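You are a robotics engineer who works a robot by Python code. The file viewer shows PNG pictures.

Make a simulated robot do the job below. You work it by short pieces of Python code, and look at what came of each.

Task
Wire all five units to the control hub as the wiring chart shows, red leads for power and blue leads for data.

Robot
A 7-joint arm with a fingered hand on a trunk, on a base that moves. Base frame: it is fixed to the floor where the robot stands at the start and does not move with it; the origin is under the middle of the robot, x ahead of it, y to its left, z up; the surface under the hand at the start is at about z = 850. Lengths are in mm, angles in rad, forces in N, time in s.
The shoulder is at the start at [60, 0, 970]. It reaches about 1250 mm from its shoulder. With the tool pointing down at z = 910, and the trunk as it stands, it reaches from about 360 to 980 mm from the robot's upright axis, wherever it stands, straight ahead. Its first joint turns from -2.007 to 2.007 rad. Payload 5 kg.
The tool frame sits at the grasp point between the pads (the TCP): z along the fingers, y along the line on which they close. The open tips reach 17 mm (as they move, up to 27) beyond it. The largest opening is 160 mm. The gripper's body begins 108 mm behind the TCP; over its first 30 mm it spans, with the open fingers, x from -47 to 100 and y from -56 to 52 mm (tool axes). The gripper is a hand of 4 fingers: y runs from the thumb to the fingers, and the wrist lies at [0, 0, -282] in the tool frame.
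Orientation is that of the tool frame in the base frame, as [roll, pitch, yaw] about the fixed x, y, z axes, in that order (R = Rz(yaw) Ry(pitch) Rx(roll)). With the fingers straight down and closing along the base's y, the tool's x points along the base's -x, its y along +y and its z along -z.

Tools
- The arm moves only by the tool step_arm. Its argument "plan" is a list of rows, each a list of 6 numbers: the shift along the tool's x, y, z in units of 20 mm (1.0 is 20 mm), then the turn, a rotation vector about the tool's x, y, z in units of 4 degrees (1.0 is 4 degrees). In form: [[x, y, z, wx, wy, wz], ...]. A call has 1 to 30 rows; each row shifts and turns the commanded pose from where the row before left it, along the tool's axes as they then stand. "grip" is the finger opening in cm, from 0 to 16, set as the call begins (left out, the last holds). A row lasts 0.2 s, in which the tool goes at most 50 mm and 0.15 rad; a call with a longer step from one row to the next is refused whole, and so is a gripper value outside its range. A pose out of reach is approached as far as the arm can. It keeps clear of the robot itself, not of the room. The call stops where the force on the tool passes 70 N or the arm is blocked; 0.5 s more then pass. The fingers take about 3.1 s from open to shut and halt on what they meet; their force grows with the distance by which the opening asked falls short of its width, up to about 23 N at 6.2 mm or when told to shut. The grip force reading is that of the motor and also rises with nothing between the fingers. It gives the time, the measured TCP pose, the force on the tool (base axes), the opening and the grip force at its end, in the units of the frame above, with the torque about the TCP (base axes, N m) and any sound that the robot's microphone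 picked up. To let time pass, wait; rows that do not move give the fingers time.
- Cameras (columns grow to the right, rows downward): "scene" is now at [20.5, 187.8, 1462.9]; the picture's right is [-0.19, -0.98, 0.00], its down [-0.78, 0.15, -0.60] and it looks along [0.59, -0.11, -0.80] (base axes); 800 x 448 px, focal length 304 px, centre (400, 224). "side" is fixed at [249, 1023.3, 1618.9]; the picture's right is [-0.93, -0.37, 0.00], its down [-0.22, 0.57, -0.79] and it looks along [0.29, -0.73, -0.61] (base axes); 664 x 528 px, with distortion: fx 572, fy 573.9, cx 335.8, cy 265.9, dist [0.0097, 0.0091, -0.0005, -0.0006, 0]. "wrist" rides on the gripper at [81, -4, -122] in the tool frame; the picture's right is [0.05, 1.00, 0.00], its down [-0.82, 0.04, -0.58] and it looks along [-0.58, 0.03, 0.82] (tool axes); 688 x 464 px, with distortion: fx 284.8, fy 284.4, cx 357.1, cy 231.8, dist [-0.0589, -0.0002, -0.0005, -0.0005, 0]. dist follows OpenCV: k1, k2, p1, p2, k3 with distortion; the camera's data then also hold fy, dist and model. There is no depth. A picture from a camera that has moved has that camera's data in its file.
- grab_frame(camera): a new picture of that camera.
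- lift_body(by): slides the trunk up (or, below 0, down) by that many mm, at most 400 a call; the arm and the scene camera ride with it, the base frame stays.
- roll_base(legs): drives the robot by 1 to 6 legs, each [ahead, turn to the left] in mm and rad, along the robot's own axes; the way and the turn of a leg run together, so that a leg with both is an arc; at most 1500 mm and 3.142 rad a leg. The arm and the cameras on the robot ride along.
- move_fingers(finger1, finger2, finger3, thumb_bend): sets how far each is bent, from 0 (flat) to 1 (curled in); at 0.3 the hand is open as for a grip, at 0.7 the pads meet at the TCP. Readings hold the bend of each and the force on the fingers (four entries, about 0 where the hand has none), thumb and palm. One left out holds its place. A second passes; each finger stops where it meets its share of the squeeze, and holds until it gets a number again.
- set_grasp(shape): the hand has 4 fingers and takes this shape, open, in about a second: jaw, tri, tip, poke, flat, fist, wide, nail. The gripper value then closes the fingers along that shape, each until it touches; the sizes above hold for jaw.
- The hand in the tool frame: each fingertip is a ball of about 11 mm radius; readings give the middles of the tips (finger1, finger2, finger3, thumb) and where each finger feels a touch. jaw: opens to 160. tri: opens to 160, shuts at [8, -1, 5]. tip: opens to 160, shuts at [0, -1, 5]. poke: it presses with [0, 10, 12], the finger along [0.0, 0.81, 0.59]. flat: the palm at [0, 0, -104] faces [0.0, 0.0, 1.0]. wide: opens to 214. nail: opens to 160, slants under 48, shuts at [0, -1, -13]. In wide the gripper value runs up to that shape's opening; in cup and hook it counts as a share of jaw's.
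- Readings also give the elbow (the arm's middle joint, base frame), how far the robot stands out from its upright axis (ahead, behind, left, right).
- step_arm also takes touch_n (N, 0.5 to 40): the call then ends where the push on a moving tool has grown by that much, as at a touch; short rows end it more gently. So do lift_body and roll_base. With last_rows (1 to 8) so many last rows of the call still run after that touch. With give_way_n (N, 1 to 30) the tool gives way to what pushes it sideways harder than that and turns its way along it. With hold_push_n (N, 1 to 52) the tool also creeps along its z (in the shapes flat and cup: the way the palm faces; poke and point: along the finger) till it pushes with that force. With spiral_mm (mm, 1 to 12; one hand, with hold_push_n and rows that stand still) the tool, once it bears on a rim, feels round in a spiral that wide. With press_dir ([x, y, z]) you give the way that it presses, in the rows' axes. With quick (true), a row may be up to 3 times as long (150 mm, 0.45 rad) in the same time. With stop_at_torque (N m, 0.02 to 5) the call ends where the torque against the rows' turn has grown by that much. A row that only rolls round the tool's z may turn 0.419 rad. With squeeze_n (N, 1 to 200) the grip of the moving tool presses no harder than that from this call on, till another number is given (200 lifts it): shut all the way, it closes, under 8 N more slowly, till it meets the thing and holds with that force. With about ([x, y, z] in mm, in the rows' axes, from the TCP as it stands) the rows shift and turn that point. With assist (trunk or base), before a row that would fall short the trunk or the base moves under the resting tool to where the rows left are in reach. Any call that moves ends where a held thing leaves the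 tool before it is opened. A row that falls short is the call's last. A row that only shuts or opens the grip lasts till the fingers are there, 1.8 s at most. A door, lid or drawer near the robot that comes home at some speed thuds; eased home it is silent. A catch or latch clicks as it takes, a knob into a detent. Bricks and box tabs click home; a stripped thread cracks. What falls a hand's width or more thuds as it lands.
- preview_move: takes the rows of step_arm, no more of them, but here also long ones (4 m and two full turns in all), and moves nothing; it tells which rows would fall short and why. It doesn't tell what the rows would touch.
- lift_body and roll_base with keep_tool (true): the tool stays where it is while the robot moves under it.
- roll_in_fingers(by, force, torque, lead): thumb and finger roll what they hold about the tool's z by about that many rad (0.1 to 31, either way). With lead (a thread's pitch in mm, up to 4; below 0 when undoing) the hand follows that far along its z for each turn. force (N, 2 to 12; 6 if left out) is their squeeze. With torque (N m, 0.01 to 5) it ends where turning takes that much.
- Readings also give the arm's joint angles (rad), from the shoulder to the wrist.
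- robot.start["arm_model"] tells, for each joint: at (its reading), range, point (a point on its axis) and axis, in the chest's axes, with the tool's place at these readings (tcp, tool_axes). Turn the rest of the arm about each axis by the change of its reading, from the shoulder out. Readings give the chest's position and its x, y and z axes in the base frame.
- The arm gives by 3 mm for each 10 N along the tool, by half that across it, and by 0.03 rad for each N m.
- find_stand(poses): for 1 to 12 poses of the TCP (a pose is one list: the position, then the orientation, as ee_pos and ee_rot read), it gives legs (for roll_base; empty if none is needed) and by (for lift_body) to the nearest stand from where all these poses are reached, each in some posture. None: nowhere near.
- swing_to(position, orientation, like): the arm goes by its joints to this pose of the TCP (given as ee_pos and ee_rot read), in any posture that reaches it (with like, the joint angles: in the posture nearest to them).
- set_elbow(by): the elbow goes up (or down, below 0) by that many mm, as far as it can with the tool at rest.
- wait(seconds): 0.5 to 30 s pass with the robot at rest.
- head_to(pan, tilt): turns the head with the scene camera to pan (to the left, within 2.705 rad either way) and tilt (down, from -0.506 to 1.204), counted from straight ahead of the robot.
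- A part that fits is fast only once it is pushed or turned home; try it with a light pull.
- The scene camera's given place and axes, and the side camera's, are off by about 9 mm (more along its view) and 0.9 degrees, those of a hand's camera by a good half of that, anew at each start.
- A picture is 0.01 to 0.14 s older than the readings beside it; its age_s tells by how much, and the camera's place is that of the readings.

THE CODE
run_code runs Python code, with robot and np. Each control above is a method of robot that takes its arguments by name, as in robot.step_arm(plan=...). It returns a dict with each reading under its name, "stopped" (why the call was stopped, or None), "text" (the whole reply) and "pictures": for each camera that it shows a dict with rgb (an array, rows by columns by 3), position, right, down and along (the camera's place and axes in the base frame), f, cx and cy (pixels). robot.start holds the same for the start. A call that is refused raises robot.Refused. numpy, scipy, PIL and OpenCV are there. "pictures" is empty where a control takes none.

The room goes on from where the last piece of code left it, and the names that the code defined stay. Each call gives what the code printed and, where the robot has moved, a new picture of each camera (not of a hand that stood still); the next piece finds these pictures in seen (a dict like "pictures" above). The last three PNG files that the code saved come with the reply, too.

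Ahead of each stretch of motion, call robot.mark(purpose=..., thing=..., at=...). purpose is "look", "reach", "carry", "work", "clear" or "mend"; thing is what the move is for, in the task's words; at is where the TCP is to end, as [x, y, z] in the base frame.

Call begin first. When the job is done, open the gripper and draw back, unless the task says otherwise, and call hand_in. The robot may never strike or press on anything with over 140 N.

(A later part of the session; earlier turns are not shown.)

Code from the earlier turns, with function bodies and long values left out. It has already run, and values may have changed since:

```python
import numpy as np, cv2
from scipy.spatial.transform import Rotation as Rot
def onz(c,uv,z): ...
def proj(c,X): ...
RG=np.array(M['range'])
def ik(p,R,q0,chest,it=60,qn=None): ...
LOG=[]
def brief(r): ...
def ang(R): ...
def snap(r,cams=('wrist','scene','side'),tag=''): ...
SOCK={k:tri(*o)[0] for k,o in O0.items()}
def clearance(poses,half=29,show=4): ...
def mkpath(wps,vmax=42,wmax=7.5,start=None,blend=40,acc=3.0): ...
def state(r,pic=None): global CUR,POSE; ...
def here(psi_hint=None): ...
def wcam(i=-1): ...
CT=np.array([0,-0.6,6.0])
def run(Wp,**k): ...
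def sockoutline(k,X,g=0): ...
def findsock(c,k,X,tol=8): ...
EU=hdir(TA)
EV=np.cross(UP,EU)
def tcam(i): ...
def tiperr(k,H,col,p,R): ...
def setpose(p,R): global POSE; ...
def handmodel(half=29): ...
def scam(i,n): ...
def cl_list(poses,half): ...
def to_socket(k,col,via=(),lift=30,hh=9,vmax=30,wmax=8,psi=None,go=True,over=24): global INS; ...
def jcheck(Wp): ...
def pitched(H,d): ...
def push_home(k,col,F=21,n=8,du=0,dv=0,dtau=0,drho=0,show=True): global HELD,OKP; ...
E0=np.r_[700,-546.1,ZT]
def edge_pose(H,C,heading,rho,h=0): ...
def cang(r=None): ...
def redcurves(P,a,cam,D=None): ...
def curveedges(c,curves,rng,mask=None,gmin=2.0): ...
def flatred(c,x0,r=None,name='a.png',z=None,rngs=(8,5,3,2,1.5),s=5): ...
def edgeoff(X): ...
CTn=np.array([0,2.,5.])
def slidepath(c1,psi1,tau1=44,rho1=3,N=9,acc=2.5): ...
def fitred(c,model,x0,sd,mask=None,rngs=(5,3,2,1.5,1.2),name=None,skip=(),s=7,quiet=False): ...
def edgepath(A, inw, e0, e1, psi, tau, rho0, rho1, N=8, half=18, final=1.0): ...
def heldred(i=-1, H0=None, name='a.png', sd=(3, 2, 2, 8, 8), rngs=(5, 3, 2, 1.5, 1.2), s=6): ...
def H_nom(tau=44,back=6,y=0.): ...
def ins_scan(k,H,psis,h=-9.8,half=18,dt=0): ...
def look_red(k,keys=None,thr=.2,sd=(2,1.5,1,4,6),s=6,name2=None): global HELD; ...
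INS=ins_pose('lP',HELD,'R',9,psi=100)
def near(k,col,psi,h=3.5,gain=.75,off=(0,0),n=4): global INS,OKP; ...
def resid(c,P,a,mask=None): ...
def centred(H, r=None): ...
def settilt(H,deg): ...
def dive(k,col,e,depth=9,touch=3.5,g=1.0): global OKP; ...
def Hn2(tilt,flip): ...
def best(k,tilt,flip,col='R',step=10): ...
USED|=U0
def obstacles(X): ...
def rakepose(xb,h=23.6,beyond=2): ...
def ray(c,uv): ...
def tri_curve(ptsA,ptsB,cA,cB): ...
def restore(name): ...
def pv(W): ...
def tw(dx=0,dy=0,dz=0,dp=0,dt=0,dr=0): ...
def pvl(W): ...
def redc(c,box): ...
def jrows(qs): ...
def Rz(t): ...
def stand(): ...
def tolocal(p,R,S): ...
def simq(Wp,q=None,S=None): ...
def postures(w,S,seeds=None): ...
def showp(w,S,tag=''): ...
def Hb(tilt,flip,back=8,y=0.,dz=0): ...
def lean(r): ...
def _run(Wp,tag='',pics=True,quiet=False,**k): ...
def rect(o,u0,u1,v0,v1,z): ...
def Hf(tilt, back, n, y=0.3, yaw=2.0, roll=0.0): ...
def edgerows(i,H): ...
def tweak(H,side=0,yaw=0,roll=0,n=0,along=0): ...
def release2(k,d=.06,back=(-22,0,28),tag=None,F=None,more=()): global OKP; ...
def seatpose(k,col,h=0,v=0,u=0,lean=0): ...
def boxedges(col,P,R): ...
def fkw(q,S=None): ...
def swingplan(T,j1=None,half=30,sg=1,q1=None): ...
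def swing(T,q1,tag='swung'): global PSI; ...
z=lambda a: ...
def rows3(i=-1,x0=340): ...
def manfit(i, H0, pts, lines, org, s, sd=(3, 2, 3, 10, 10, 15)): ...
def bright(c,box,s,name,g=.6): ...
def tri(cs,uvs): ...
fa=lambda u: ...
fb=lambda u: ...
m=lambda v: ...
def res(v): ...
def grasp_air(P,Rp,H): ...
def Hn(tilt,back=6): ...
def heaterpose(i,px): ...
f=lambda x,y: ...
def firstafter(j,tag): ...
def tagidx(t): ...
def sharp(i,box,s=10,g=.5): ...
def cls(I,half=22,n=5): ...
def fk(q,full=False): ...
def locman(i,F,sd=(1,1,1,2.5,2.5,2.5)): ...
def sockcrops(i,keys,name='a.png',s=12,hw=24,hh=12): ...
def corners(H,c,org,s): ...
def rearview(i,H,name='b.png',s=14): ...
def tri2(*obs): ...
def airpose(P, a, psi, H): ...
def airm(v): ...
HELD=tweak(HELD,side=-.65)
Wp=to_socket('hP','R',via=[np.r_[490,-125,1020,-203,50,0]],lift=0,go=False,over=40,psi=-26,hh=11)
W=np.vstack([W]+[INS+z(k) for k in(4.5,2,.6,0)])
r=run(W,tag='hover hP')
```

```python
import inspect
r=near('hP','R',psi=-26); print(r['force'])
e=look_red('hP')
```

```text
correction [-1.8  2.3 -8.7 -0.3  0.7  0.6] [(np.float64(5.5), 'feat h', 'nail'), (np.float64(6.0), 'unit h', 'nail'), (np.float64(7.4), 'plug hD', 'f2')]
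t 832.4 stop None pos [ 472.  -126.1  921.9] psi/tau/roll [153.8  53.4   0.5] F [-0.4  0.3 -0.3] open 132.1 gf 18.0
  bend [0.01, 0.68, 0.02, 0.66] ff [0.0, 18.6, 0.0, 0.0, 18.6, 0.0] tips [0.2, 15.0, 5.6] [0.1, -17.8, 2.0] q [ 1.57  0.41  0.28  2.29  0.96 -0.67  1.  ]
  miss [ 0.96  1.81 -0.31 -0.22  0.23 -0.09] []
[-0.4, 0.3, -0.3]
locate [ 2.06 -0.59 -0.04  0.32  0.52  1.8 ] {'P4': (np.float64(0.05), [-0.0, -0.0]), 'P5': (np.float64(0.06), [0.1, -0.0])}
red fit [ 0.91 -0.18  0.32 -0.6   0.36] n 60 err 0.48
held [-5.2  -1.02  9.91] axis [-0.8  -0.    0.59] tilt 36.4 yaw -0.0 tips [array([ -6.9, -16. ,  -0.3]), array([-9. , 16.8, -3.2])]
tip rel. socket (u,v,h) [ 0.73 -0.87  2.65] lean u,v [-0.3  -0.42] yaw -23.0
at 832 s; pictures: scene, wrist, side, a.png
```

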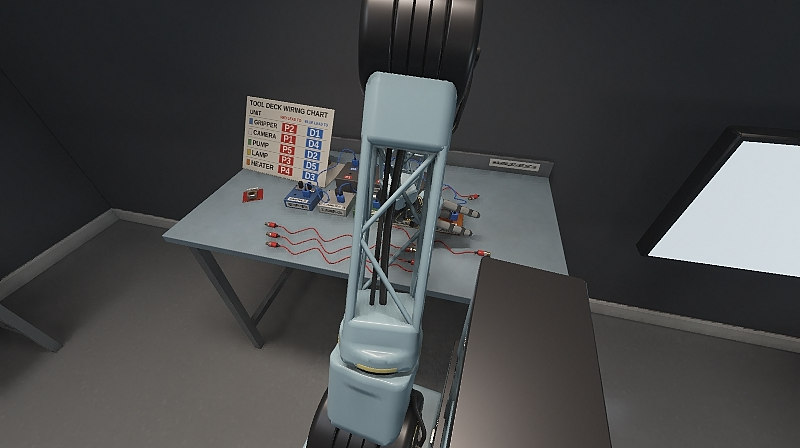

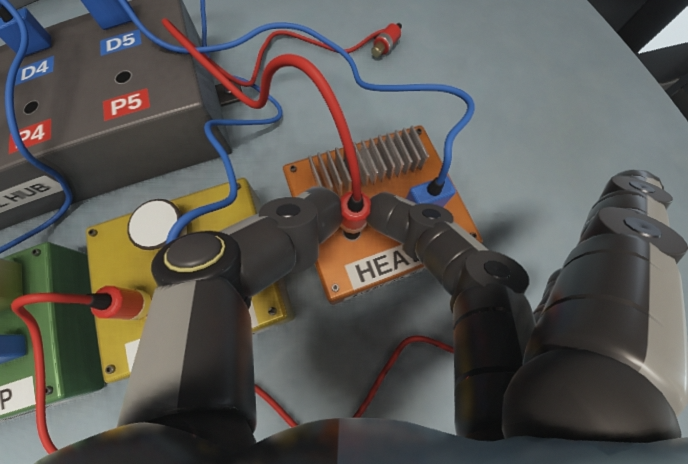

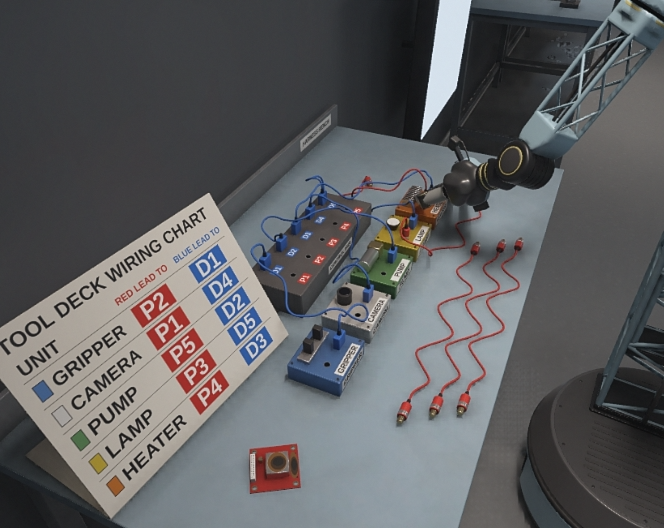

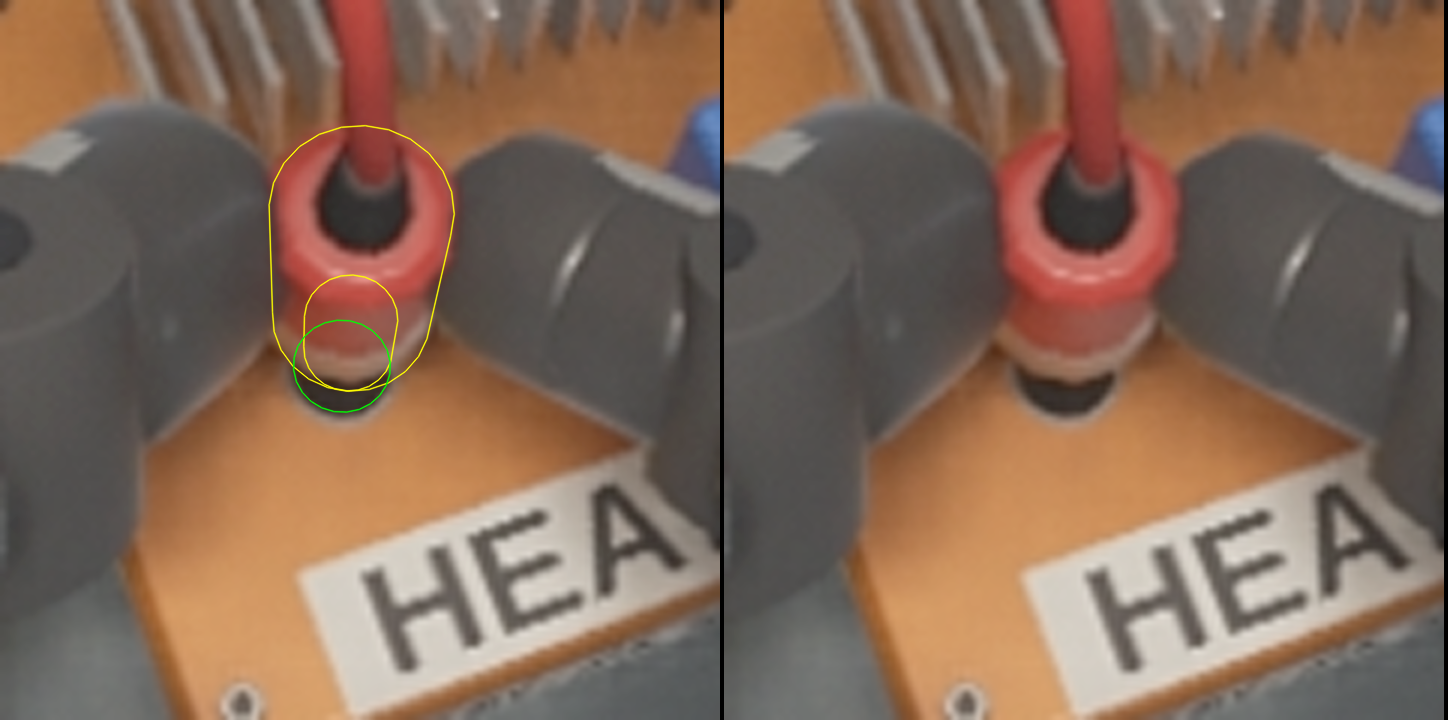

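```python
i=len(LOG)-1
img=LOG[i]['wrist']['rgb']
from PIL import Image
x0,y0,x1,y1=332,186,380,246;s=16
im=Image.fromarray(img).crop((x0,y0,x1,y1)).resize(((x1-x0)*s,(y1-y0)*s),Image.BICUBIC)
im.save('a.png');print(im.size)
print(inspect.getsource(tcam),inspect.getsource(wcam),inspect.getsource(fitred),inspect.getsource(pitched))
```

```text
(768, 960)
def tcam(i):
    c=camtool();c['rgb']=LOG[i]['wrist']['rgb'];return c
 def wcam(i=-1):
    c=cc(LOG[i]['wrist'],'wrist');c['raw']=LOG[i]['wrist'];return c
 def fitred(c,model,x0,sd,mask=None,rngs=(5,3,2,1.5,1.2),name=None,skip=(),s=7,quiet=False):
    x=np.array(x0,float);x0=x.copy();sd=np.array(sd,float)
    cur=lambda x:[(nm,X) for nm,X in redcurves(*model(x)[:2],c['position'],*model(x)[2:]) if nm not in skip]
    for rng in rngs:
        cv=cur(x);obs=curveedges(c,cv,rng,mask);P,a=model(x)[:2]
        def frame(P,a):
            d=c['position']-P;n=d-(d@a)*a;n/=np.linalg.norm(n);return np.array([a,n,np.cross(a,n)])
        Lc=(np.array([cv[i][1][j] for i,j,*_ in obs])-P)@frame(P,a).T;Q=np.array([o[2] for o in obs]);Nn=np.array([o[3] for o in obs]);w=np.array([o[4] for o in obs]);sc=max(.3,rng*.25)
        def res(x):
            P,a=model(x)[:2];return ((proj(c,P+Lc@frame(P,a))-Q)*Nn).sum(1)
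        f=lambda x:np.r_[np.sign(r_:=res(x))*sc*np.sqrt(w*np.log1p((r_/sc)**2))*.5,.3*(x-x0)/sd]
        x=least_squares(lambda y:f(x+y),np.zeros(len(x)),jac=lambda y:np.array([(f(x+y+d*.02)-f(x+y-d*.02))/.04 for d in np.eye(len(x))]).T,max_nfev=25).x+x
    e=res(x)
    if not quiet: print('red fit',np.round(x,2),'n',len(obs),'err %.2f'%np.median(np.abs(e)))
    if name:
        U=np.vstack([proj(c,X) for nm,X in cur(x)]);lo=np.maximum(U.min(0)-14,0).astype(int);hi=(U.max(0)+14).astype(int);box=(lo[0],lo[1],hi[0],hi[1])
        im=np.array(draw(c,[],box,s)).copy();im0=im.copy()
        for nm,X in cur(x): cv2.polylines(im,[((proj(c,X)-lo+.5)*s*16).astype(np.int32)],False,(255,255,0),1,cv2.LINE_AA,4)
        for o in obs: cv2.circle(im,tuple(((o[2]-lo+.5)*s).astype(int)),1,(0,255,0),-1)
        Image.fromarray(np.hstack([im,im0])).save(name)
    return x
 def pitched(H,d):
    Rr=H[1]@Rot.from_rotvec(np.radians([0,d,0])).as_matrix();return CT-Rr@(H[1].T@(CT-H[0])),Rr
at 832 s; pictures: a.png
```

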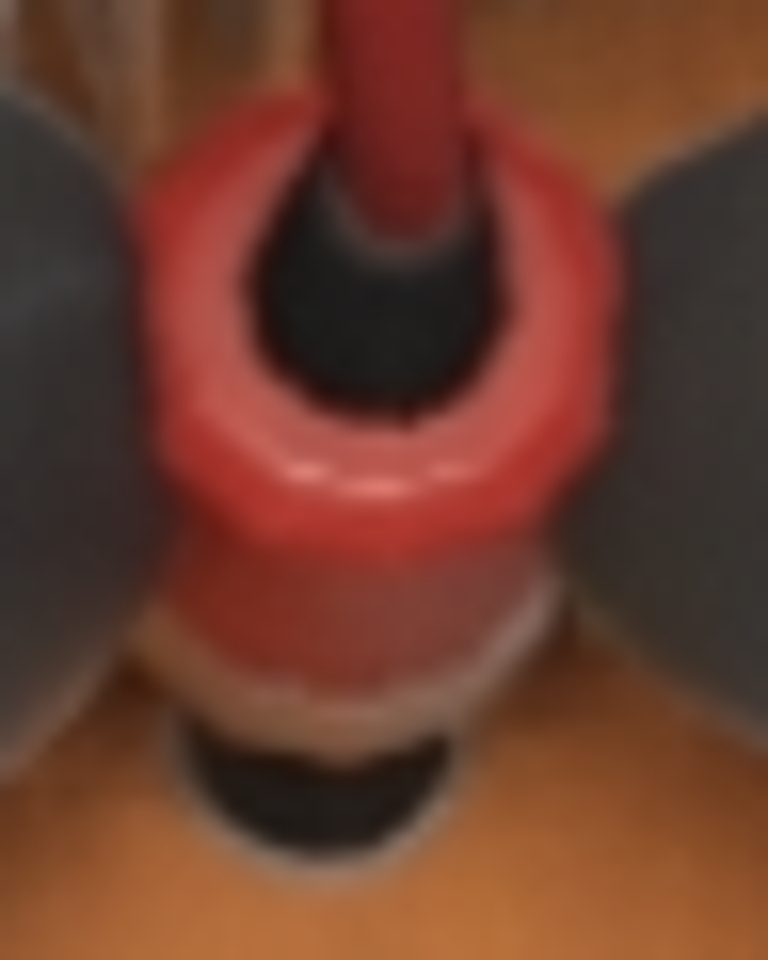

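```python
i=len(LOG)-1;w=wcam(i)
F={k:findsock(w,k,SOCK[k],5)[0] for k in('P4','P5')}
f=lambda u:(np.array(u,float)+.5)/16-.5+[332,186]
F['hP']=f((319,730))
p,R,c=locman(i,F);setpose(p,R)
ims=[]
for t in(36.4,40):
    H=settilt(HELD,t);H=tweak(H,side=.3)
    tiperr('hP',H,'R',p,R)
    im=np.array(Image.fromarray(LOG[i]['wrist']['rgb']).crop((x0,y0,x1,y1)).resize((768,960),Image.BICUBIC)).copy()
    for nm,X in redcurves(p+R@H[0],R@H[1][:,0],c['position']): cv2.polylines(im,[((proj(c,X)-[x0,y0]+.5)*16*16).astype(np.int32)],False,(255,255,0),1,cv2.LINE_AA,4)
    cv2.polylines(im,[((proj(c,sockoutline('hP',SOCK['hP']))-[x0,y0]+.5)*16*16).astype(np.int32)],True,(0,255,0),1,cv2.LINE_AA,4)
    ims.append(im)
Image.fromarray(np.hstack(ims)).save('a.png')
```

```text
locman [ 1.87 -0.92  0.02  0.68  1.31  0.28] [-0.1 -0.1  0.1  0.1  0.1 -0.1]
tip rel. socket (u,v,h) [ 0.97 -1.24  2.71] lean u,v [-0.35 -0.47] yaw -22.9
tip rel. socket (u,v,h) [ 2.73 -1.98  2.77] lean u,v [ 2.96 -1.88] yaw -22.9
at 832 s; pictures: a.png
```

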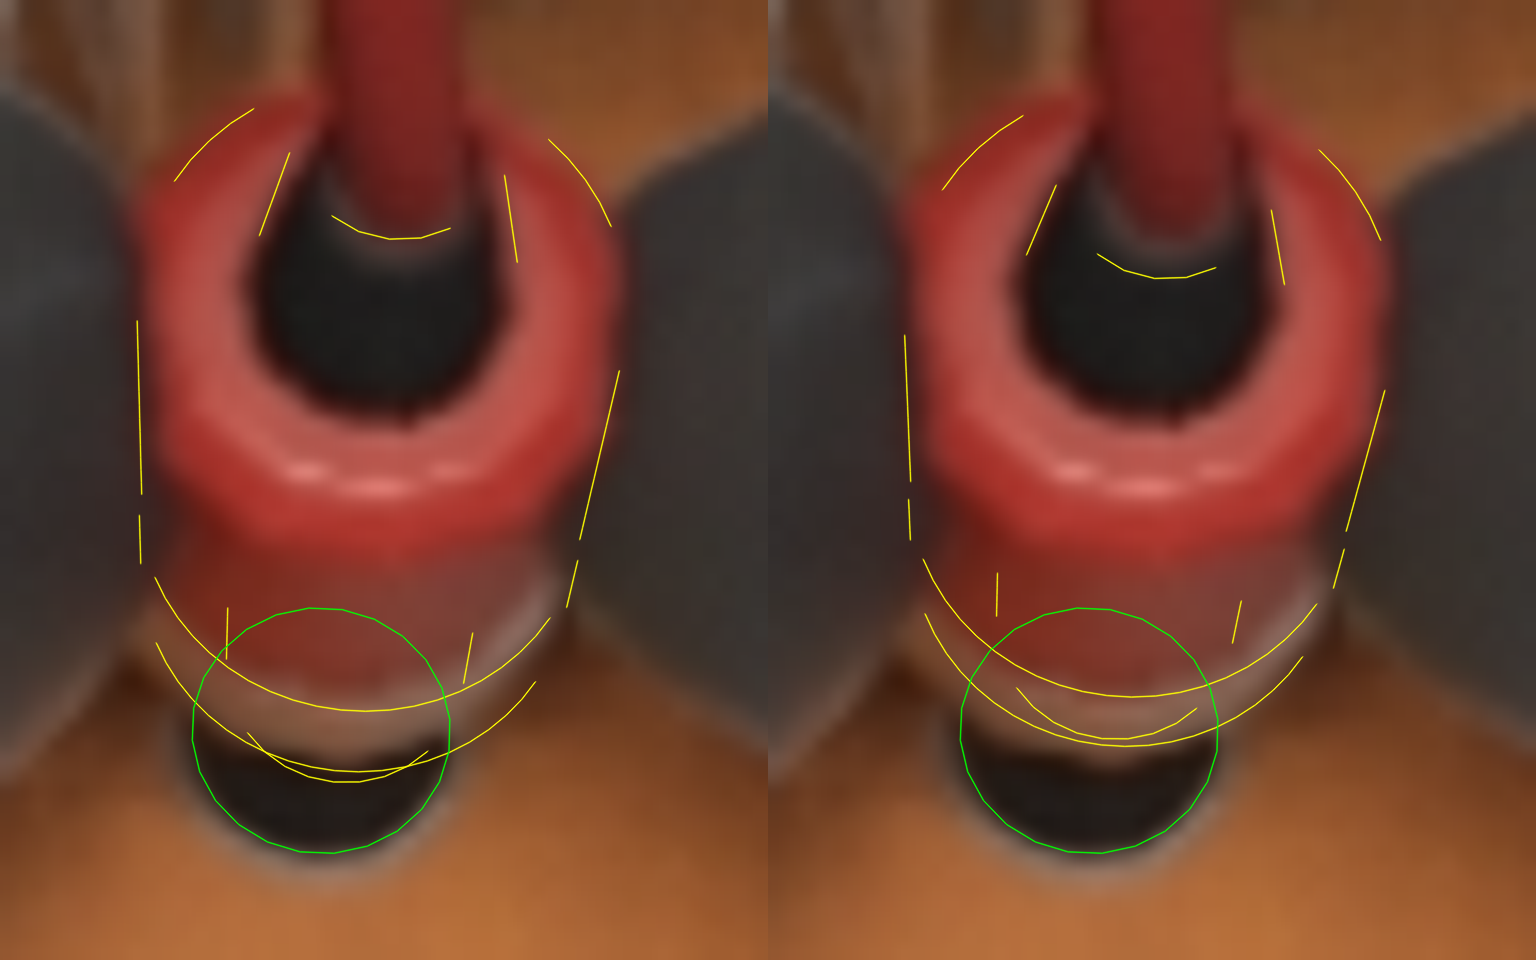

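```python
HELD=tweak(settilt(HELD,37.8),side=-.1)
e=tiperr('hP',HELD,'R',p,R)
e=dive('hP','R',e)
```

```text
tip rel. socket (u,v,h) [ 1.81 -1.16  2.72] lean u,v [ 0.94 -1.02] yaw -22.9
t 834.7 stop stopped in row 9: the force on the tool changed by as much as was asked; the commanded pose now lies on the row's line, as far along as the tool got pos [ 469.2 -125.5  917. ] psi/tau/roll [153.8  53.4   0.5] F [-0.5  0.3 -0.3] open 132.0 gf 19.0
  bend [0.01, 0.68, 0.02, 0.66] ff [0.1, 19.5, 0.0, 0.0, 18.8, 0.0] tips [0.2, 15.0, 5.6] [0.1, -17.8, 2.0] q [ 1.57  0.42  0.28  2.3   0.95 -0.68  1.02]
  miss [ 0.    1.35  6.68  0.    0.06 -0.15] []
contact [([0.9, -7.4, 0.0], 6.9), ([1.2, 8.9, 2.7], 18.4)] ff [0.1, 19.5, 0.0, 0.0, 18.8, 0.0] F [-0.5, 0.3, -0.3] z 917.0 gap 32.8
locate [ 1.32  1.07  0.49 -1.52  1.12 -0.58] {'P4': (np.float64(0.08), [-0.1, 0.0]), 'P5': (np.float64(0.07), [0.1, -0.0])}
tip rel. socket (u,v,h) [-1.62  0.37 -3.11] lean u,v [ 0.94 -0.94] yaw -22.9
at 835 s; pictures: scene, wrist, side, a.png
```

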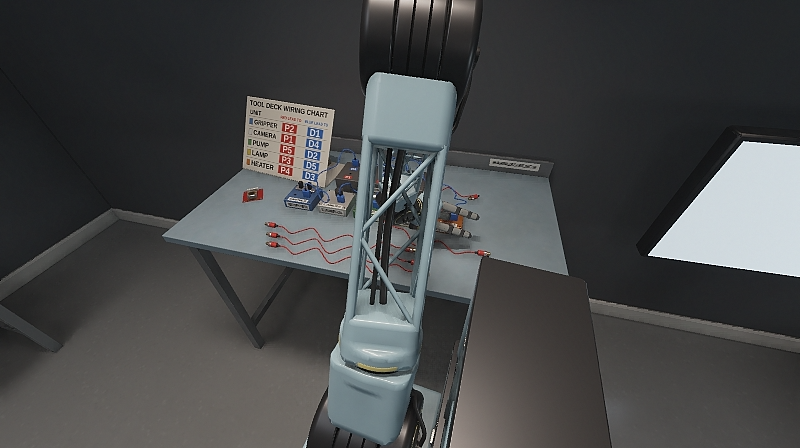

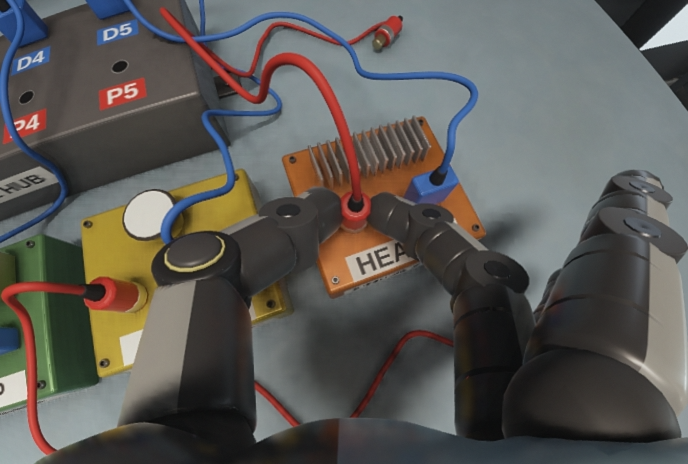

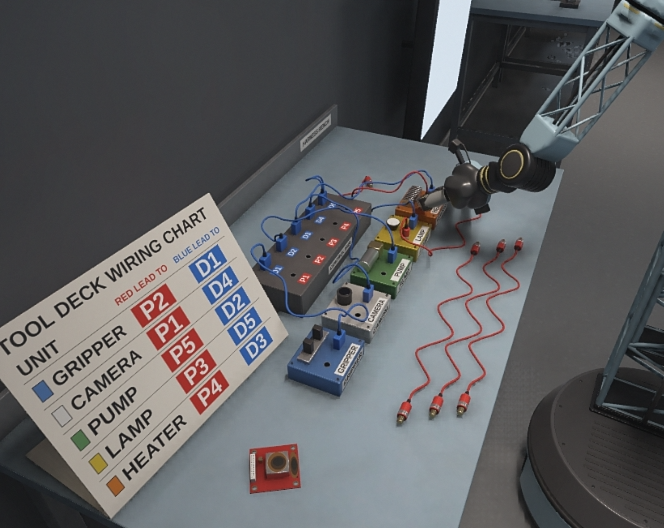

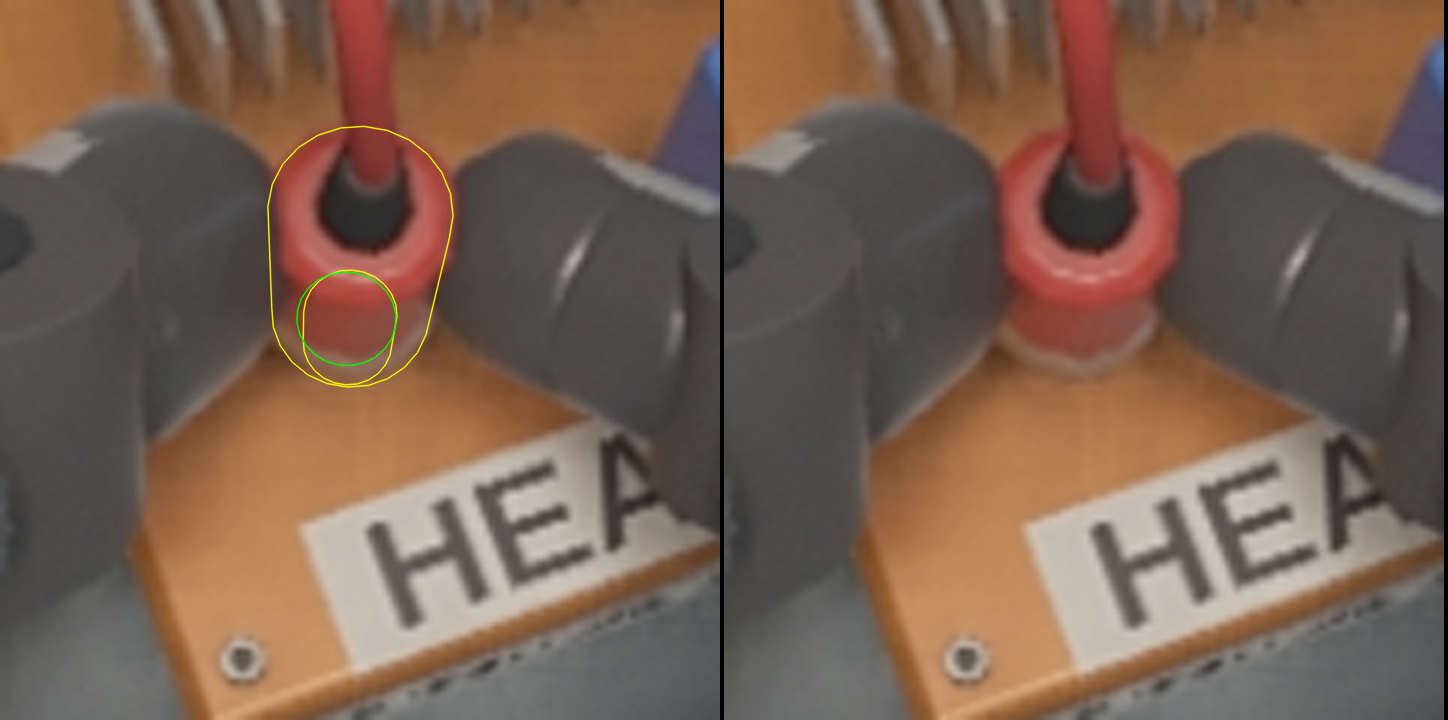

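```python
e=push_home('hP','R',F=19,du=.3);cang()
```

```text
t 836.5 stop None pos [ 470.7 -125.9  908.7] psi/tau/roll [153.7  53.9   0.5] F [-0.29 -0.69 13.18] open 131.7 gf 22.3
  bend [0.01, 0.68, 0.02, 0.66] ff [0.0, 22.4, 0.0, 0.1, 21.8, 0.0] tips [0.3, 14.8, 5.5] [0.1, -17.8, 2.0] q [ 1.57  0.44  0.28  2.3   0.92 -0.71  1.05]
  miss [ 0.36  2.3  -9.16 -0.07  0.47 -0.06] []
[0.9, -1.0, 19.5] [None, [1.2, 8.0, 5.8], None, [0.3, -8.8, 5.1]] sank 8.3
locate [ 1.65 -0.57 -0.75  0.89 -0.22  0.84] {'P4': (np.float64(0.06), [-0.0, 0.0]), 'P5': (np.float64(0.07), [0.1, -0.1])}
tip rel. socket (u,v,h) [ -0.39   0.29 -11.78] lean u,v [ 1.46 -1.06] yaw -23.0
contact [([0.9, -6.8, 0.3], 7.9), ([0.2, 9.0, 3.1], 19.0)] ff [0.0, 22.4, 0.0, 0.1, 21.8, 0.0] F [0.9, -1.0, 19.5] z 908.7 gap 32.6
at 837 s; pictures: scene, wrist, side, a.png
```

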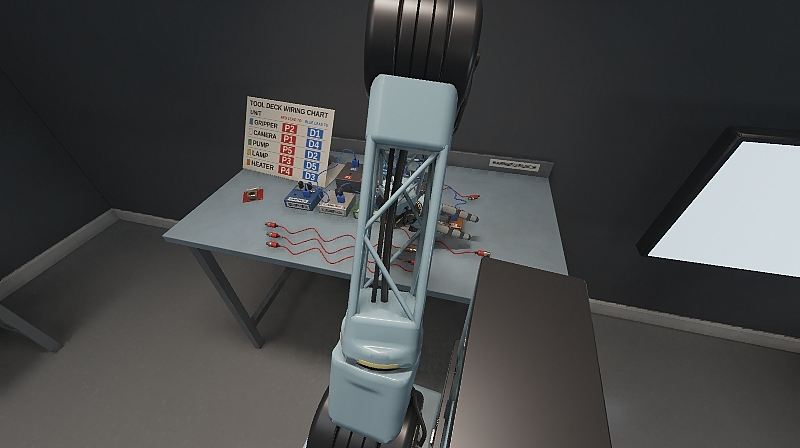

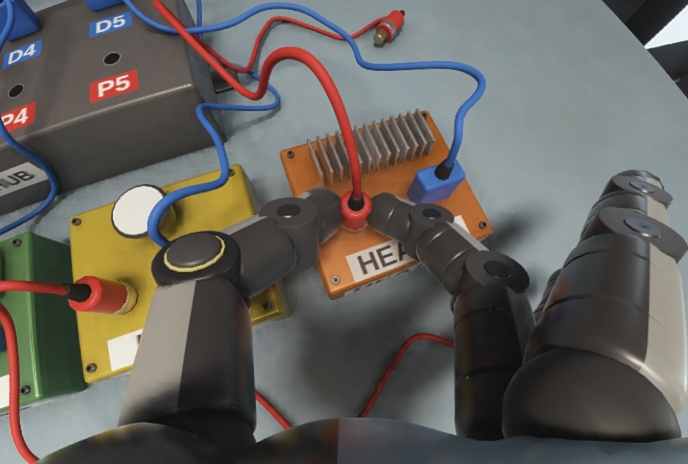

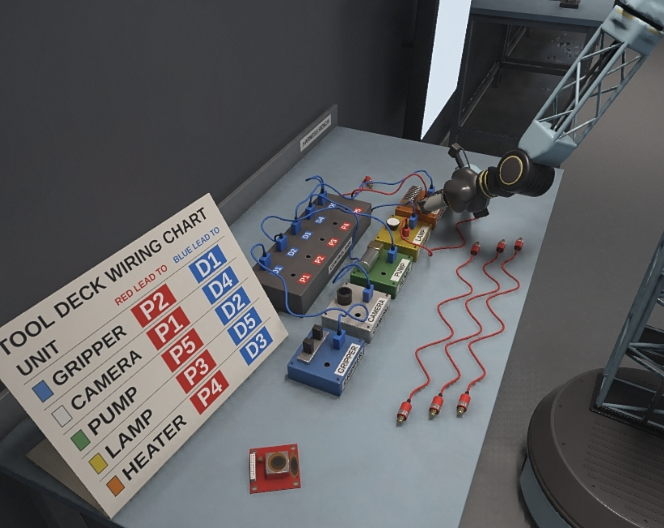

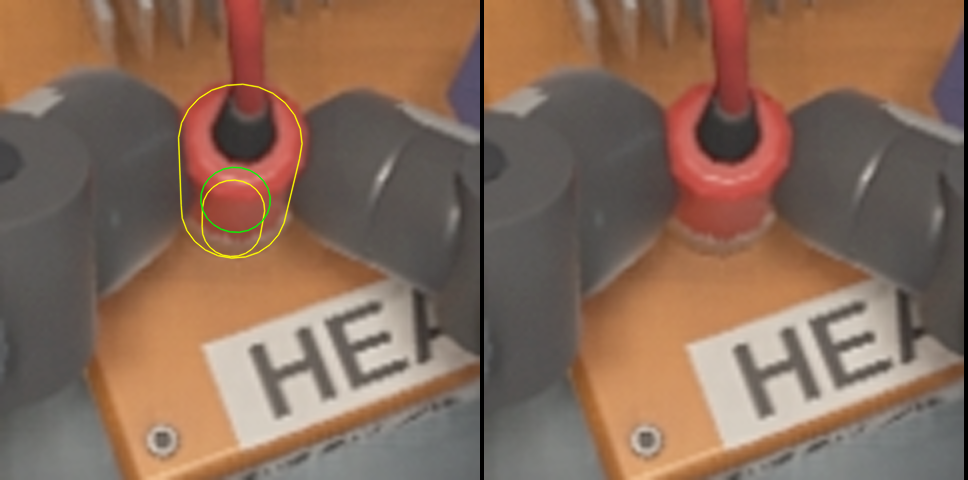

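```python
print([l for l in CUR['text'].split('\n') if 'ound' in l][:2])
r=release2('hP',d=.05,back=(-22,10,34))
```

```text
[]
unloaded [0.8, 0.2, 3.4]
open [-0.3, 25.0, 5.5] [1.0, -31.7, 4.6] [0.0, 0.0, 0.0, 0.0, 0.1, 0.1] [-0.9, 1.0, -0.1]
t 839.9 stop None pos [ 449.8 -114.1  941.6] psi/tau/roll [153.7  53.4   0.5] F [-0.3  0.9 -0.7] open 146.4 gf 0.0
  bend [0.0, 0.63, 0.0, 0.61] ff [0.1, 0.0, 0.0, 0.0, 0.0, 0.0] tips [-0.3, 25.0, 5.5] [1.0, -31.7, 4.6] q [ 1.53  0.34  0.27  2.33  1.02 -0.66  0.98]
  miss [ 0.23  1.26 -0.09  0.01  0.03 -0.16] []
at 840 s; pictures: scene, wrist, side
```

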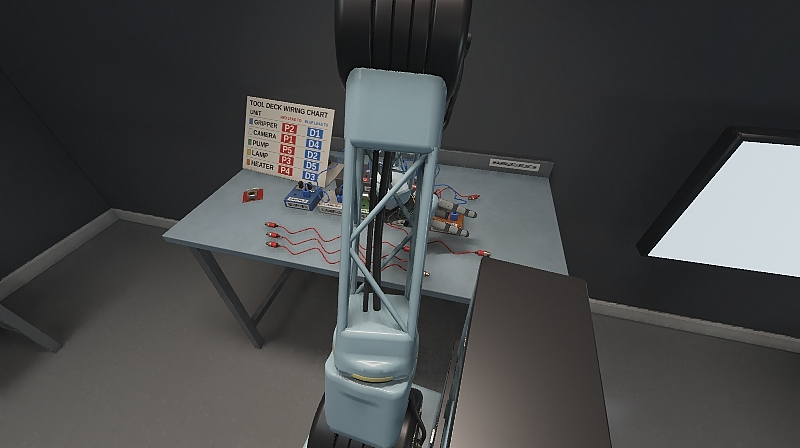

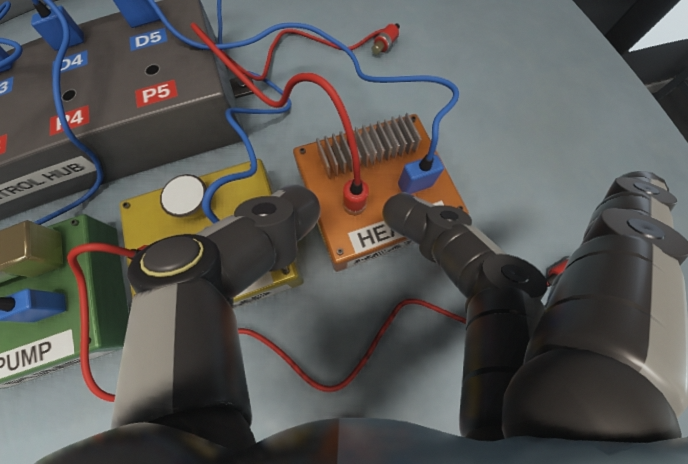

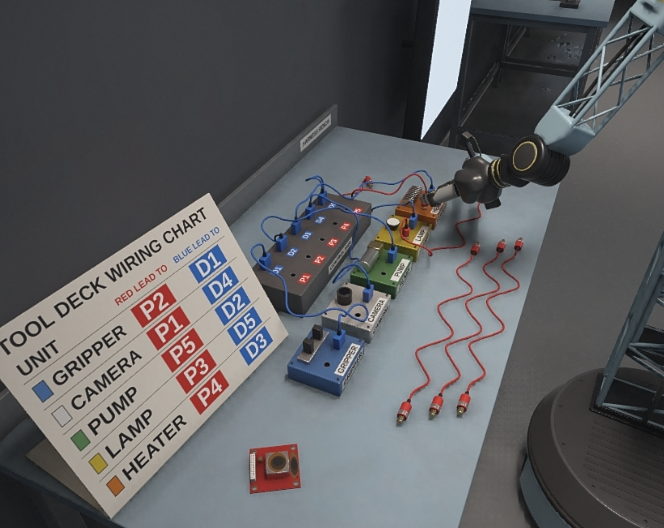

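```python
def showlog(a,b):
    for i in range(a,b):
        r=LOG[i]['r'];an=ang(Rot.from_euler('xyz',r['ee_rot']).as_matrix())
        print(i,LOG[i].get('tag'),'t%.0f'%r['time'] if 'time' in r else '',np.round(r['ee_pos'],1),np.round(an,1),'bend',r['bend'],'ff',r['finger forces'][1],r['finger forces'][4],'F',r['force'])
print(len(LOG),[ (i,LOG[i].get('tag')) for i in range(len(LOG))][-130:])
print(CUR.keys())
```

```text
278 [(148, 'clear lP'), (149, 'hover rake'), (150, 'rake down'), (151, 'raked'), (152, 'raked'), (153, 'hover'), (154, 'down'), (155, 'pinched'), (156, 'look'), (157, 'hover'), (158, 'pinched'), (159, 'lifted'), (160, 'over rest'), (161, 'tilted'), (162, 'elbow'), (163, 'tilted'), (164, 'firm'), (165, ''), (166, 'pull1'), (167, 'pull2'), (168, 'pull3'), (169, 'check'), (170, 'wait'), (171, 'side-on'), (172, 'over rest'), (173, 'tilted'), (174, 'tilted'), (175, 'firm'), (176, 'rolled'), (177, 'hover pD'), (178, 'in pD'), (179, 'home pD'), (180, 'home pD'), (181, 'clear pD'), (182, ''), (183, 'hover B5a'), (184, 'low'), (185, 'nudged'), (186, 'pinched'), (187, 'over rest'), (188, 'over rest'), (189, 'tilted'), (190, 'regrip'), (191, 'look'), (192, 'square'), (193, 'look'), (194, 'above'), (195, 'look'), (196, 'over cable'), (197, 'look'), (198, 'unhook'), (199, 'unhook'), (200, ''), (201, 'cable pinch'), (202, ''), (203, 'cable pinch'), (204, 'cable pinch'), (205, 'test lift'), (206, 'dangling'), (207, 'look'), (208, 'over spot'), (209, 'laid'), (210, 'up'), (211, 'over perch'), (212, 'near perch'), (213, 'down on plug'), (214, 'pinched'), (215, 'firm'), (216, 'hover D3'), (217, 'in D3'), (218, 'home D3'), (219, 'home D3'), (220, 'clear D3'), (221, 'up'), (222, 'rolled'), (223, 'hover'), (224, 'by plug'), (225, 'down'), (226, 'pinched'), (227, 'over rest'),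 (228, 'tilted'), (229, 'tilted'), (230, 'firm'), (231, 'high'), (232, 'rolled'), (233, 'hover D2'), (234, 'in D2'), (235, 'home D2'), (236, 'home D2'), (237, 'home D2'), (238, 'clear D2'), (239, 'up'), (240, 'rolled'), (241, 'hover'), (242, 'by plug'), (243, 'pinched'), (244, 'over rest'), (245, 'tilted'), (246, 'tilted'), (247, 'firm'), (248, 'hover gD'), (249, 'near gD'), (250, 'in gD'), (251, 'home gD'), (252, 'clear gD'), (253, 'hover'), (254, 'down'), (255, 'pinched'), (256, 'over rest'), (257, 'tilted'), (258, 'firm'), (259, 'rolled'), (260, 'straight'), (261, 'hover D1'), (262, 'in D1'), (263, 'home D1'), (264, 'clear D1'), (265, 'up'), (266, 'rolled'), (267, 'by hanging plug'), (268, 'around plug'), (269, 'pinched'), (270, 'firm'), (271, 'lifted'), (272, 'rolled'), (273, 'hover hP'), (274, 'near hP'), (275, 'in hP'), (276, 'home hP'), (277, 'clear hP')]
dict_keys(['stopped', 'text', 'time_s', 'ee_pos', 'ee_rot', 'force', 'ft_torque', 'opening', 'grasp_force', 'shape', 'bend', 'finger forces', 'fingertips', 'joint angles', 'elbow', "joints allow a turn about the tool's z of", 'trunk travel left (down, up)', 'robot x, y, heading', 'stands out', 'chest position', 'chest axes', 'head pan, tilt', 'pictures'])
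at 840 s; pictures: none, as the robot has not moved
```

```python
def showlog(a,b):
    for i in range(a,b):
        r=LOG[i]['r'];an=ang(Rot.from_euler('xyz',r['ee_rot']).as_matrix())
        print(i,LOG[i].get('tag'),'t%.0f'%r['time_s'],np.round(r['ee_pos'],1),np.round(an,1),'op',r['opening'],'bend',r['bend'],'ff',r['finger forces'][1],r['finger forces'][4],'F',r['force'],'tips',r['fingertips'][1],r['fingertips'][3])
showlog(132,149);showlog(267,272)
print(CT,CTn,E0,EU,EV,CUR['trunk travel left (down, up)'],CUR['stands out'],CUR['chest position'],CUR['robot x, y, heading'])
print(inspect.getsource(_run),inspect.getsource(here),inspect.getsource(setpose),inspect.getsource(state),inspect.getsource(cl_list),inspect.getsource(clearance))
```

```text
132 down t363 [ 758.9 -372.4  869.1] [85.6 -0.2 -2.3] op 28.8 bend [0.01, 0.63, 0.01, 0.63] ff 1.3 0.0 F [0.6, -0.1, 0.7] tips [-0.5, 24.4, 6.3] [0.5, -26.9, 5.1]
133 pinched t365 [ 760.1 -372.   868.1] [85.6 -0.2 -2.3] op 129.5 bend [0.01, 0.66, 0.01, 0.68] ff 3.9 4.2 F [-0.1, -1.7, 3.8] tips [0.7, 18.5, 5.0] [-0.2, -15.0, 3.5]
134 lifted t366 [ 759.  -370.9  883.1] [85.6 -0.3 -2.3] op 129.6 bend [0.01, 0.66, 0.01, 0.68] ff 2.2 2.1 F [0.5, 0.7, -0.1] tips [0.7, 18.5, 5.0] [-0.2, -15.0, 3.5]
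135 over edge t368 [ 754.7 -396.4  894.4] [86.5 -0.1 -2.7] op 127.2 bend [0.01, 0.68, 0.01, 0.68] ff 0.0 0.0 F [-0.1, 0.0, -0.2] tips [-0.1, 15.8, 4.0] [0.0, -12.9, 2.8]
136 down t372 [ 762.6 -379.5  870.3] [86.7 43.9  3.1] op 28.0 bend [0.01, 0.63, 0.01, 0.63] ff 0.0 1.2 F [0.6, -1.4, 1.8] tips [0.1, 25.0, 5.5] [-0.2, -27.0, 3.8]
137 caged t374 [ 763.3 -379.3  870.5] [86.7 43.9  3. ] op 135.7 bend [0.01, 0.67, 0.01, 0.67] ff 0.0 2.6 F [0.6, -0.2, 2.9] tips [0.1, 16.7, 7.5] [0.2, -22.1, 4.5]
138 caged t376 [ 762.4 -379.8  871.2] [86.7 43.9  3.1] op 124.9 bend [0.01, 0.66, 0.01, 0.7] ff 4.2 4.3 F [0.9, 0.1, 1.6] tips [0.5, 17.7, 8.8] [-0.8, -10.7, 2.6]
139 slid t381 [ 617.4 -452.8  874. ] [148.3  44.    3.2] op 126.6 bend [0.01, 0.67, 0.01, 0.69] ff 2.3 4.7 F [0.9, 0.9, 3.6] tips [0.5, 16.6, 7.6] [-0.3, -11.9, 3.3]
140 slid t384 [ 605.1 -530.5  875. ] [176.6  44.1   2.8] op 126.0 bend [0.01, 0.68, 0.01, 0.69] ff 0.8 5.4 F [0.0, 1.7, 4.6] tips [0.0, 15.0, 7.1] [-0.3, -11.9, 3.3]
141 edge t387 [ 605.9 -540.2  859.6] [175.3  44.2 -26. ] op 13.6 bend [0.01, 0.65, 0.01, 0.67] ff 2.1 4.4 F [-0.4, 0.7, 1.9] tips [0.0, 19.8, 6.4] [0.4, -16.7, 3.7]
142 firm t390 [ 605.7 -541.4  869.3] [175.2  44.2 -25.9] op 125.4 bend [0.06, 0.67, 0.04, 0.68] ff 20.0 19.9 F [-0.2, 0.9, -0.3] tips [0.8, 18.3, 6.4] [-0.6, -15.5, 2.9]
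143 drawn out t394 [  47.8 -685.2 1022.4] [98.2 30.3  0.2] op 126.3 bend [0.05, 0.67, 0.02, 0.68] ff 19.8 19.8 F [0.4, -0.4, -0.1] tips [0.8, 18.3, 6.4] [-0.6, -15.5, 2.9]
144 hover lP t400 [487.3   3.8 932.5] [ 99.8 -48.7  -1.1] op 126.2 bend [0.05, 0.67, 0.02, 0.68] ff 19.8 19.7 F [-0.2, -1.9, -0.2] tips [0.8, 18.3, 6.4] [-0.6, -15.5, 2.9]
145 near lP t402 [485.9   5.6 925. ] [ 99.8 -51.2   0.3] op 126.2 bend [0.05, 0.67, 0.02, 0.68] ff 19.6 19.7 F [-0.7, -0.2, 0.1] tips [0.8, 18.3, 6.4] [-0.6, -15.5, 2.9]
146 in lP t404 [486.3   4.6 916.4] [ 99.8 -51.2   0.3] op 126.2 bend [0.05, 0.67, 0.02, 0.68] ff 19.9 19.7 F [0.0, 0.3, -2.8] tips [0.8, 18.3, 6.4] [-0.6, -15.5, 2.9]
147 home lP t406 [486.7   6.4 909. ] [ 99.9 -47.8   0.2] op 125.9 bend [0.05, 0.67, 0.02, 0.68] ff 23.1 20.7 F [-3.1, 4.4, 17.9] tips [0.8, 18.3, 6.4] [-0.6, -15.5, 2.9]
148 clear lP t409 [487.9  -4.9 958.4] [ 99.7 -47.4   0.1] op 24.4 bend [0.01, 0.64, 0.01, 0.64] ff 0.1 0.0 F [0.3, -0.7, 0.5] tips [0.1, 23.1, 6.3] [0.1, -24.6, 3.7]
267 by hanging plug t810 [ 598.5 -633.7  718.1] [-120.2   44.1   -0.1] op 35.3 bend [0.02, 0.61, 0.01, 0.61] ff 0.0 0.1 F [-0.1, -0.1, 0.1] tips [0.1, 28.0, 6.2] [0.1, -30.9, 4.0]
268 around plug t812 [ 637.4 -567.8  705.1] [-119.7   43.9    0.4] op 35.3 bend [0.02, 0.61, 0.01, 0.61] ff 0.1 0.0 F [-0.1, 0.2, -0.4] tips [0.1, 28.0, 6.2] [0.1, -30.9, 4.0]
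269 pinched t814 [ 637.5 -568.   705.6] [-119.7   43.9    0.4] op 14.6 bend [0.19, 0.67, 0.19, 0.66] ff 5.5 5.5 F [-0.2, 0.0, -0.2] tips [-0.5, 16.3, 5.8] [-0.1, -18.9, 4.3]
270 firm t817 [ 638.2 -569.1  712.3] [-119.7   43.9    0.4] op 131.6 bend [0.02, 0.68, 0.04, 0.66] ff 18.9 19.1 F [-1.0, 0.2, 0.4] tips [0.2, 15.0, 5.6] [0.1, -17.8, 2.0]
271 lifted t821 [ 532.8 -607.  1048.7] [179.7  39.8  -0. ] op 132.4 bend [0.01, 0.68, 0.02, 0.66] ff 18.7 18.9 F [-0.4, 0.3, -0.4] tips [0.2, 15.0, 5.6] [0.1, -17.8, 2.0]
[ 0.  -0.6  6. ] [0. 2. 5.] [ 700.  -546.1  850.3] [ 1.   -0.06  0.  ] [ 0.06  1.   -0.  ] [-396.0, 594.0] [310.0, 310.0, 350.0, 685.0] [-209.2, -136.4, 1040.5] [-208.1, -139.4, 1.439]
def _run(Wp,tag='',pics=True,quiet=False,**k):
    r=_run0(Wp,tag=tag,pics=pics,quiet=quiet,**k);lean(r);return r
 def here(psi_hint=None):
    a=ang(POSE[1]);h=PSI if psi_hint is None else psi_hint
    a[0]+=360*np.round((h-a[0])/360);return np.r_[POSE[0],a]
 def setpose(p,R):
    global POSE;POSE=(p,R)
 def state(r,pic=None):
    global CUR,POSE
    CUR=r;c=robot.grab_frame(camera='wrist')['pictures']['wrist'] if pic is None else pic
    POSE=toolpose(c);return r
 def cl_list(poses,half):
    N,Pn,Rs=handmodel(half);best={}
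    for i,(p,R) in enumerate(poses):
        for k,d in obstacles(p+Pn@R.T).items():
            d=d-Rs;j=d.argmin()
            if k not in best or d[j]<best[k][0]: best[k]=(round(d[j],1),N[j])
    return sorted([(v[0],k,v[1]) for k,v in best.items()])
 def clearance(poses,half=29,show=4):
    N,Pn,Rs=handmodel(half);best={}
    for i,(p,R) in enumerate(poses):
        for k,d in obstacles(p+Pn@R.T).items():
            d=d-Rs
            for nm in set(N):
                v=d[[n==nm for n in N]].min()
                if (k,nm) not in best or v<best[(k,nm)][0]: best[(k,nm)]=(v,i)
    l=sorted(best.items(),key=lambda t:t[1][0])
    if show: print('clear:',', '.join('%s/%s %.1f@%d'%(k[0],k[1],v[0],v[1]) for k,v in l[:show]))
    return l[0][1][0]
at 840 s; pictures: none, as the robot has not moved
```

```python
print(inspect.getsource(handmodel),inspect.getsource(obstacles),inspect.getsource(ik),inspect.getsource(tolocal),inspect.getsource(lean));print(RG,USED)
for k in('pP','P3'):
    print(k,[o for o in best(k,42,True,step=5) if o[0]>3])
```

```text
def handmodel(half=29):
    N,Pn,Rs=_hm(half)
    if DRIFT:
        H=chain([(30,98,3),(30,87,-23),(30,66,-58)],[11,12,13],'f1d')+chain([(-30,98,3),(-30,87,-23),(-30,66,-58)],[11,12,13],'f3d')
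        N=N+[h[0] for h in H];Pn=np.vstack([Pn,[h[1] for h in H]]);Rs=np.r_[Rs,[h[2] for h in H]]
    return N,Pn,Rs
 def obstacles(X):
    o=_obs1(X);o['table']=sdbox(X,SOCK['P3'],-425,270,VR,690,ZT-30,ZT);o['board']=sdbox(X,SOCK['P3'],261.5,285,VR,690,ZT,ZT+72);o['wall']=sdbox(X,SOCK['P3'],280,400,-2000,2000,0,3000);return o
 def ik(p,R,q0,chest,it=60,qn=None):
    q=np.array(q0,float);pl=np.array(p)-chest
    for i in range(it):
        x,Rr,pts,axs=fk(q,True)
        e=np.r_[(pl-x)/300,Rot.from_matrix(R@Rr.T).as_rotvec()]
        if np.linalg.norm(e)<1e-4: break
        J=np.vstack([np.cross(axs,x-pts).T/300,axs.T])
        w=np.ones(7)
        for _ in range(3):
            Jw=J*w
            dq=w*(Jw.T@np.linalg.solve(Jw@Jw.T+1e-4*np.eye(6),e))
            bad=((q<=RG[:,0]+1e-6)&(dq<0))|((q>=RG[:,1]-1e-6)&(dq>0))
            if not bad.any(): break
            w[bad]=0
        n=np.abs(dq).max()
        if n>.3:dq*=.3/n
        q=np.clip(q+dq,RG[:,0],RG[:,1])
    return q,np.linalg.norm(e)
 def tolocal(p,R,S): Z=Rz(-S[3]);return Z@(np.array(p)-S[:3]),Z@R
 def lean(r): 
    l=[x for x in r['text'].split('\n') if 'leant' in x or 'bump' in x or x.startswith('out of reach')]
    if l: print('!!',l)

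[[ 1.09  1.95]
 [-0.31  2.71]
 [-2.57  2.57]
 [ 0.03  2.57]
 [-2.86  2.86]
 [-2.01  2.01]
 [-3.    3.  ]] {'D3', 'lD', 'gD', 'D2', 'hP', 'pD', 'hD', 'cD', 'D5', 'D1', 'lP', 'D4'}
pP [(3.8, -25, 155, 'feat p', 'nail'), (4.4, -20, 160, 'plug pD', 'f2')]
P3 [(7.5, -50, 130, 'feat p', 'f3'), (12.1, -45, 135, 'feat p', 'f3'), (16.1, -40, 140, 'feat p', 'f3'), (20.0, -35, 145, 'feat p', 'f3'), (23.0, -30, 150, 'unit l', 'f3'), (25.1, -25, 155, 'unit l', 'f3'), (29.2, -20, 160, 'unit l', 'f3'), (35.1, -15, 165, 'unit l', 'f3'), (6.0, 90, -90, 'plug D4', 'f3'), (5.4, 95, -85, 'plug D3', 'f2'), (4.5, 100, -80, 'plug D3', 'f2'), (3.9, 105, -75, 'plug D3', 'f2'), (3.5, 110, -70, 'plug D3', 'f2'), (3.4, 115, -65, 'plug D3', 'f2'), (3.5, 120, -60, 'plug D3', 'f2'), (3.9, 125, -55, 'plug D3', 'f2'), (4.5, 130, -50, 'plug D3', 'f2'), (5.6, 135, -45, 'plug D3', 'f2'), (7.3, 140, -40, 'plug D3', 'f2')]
at 840 s; pictures: none, as the robot has not moved
```

```python
sc=seen['scene']['rgb'];sd=seen['side']['rgb']
Image.fromarray(sc).crop((230,160,520,300)).resize((290*5,140*5),Image.BICUBIC).save('a.png')
Image.fromarray(sd).crop((230,150,560,440)).resize((330*4,290*4),Image.BICUBIC).save('b.png')
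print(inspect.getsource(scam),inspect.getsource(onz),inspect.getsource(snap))
```

```text
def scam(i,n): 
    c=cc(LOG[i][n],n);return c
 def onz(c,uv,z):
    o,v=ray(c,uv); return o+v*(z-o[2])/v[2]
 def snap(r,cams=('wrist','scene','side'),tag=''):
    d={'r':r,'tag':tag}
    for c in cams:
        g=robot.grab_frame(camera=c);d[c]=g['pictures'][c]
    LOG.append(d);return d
at 840 s; pictures: a.png, b.png
```

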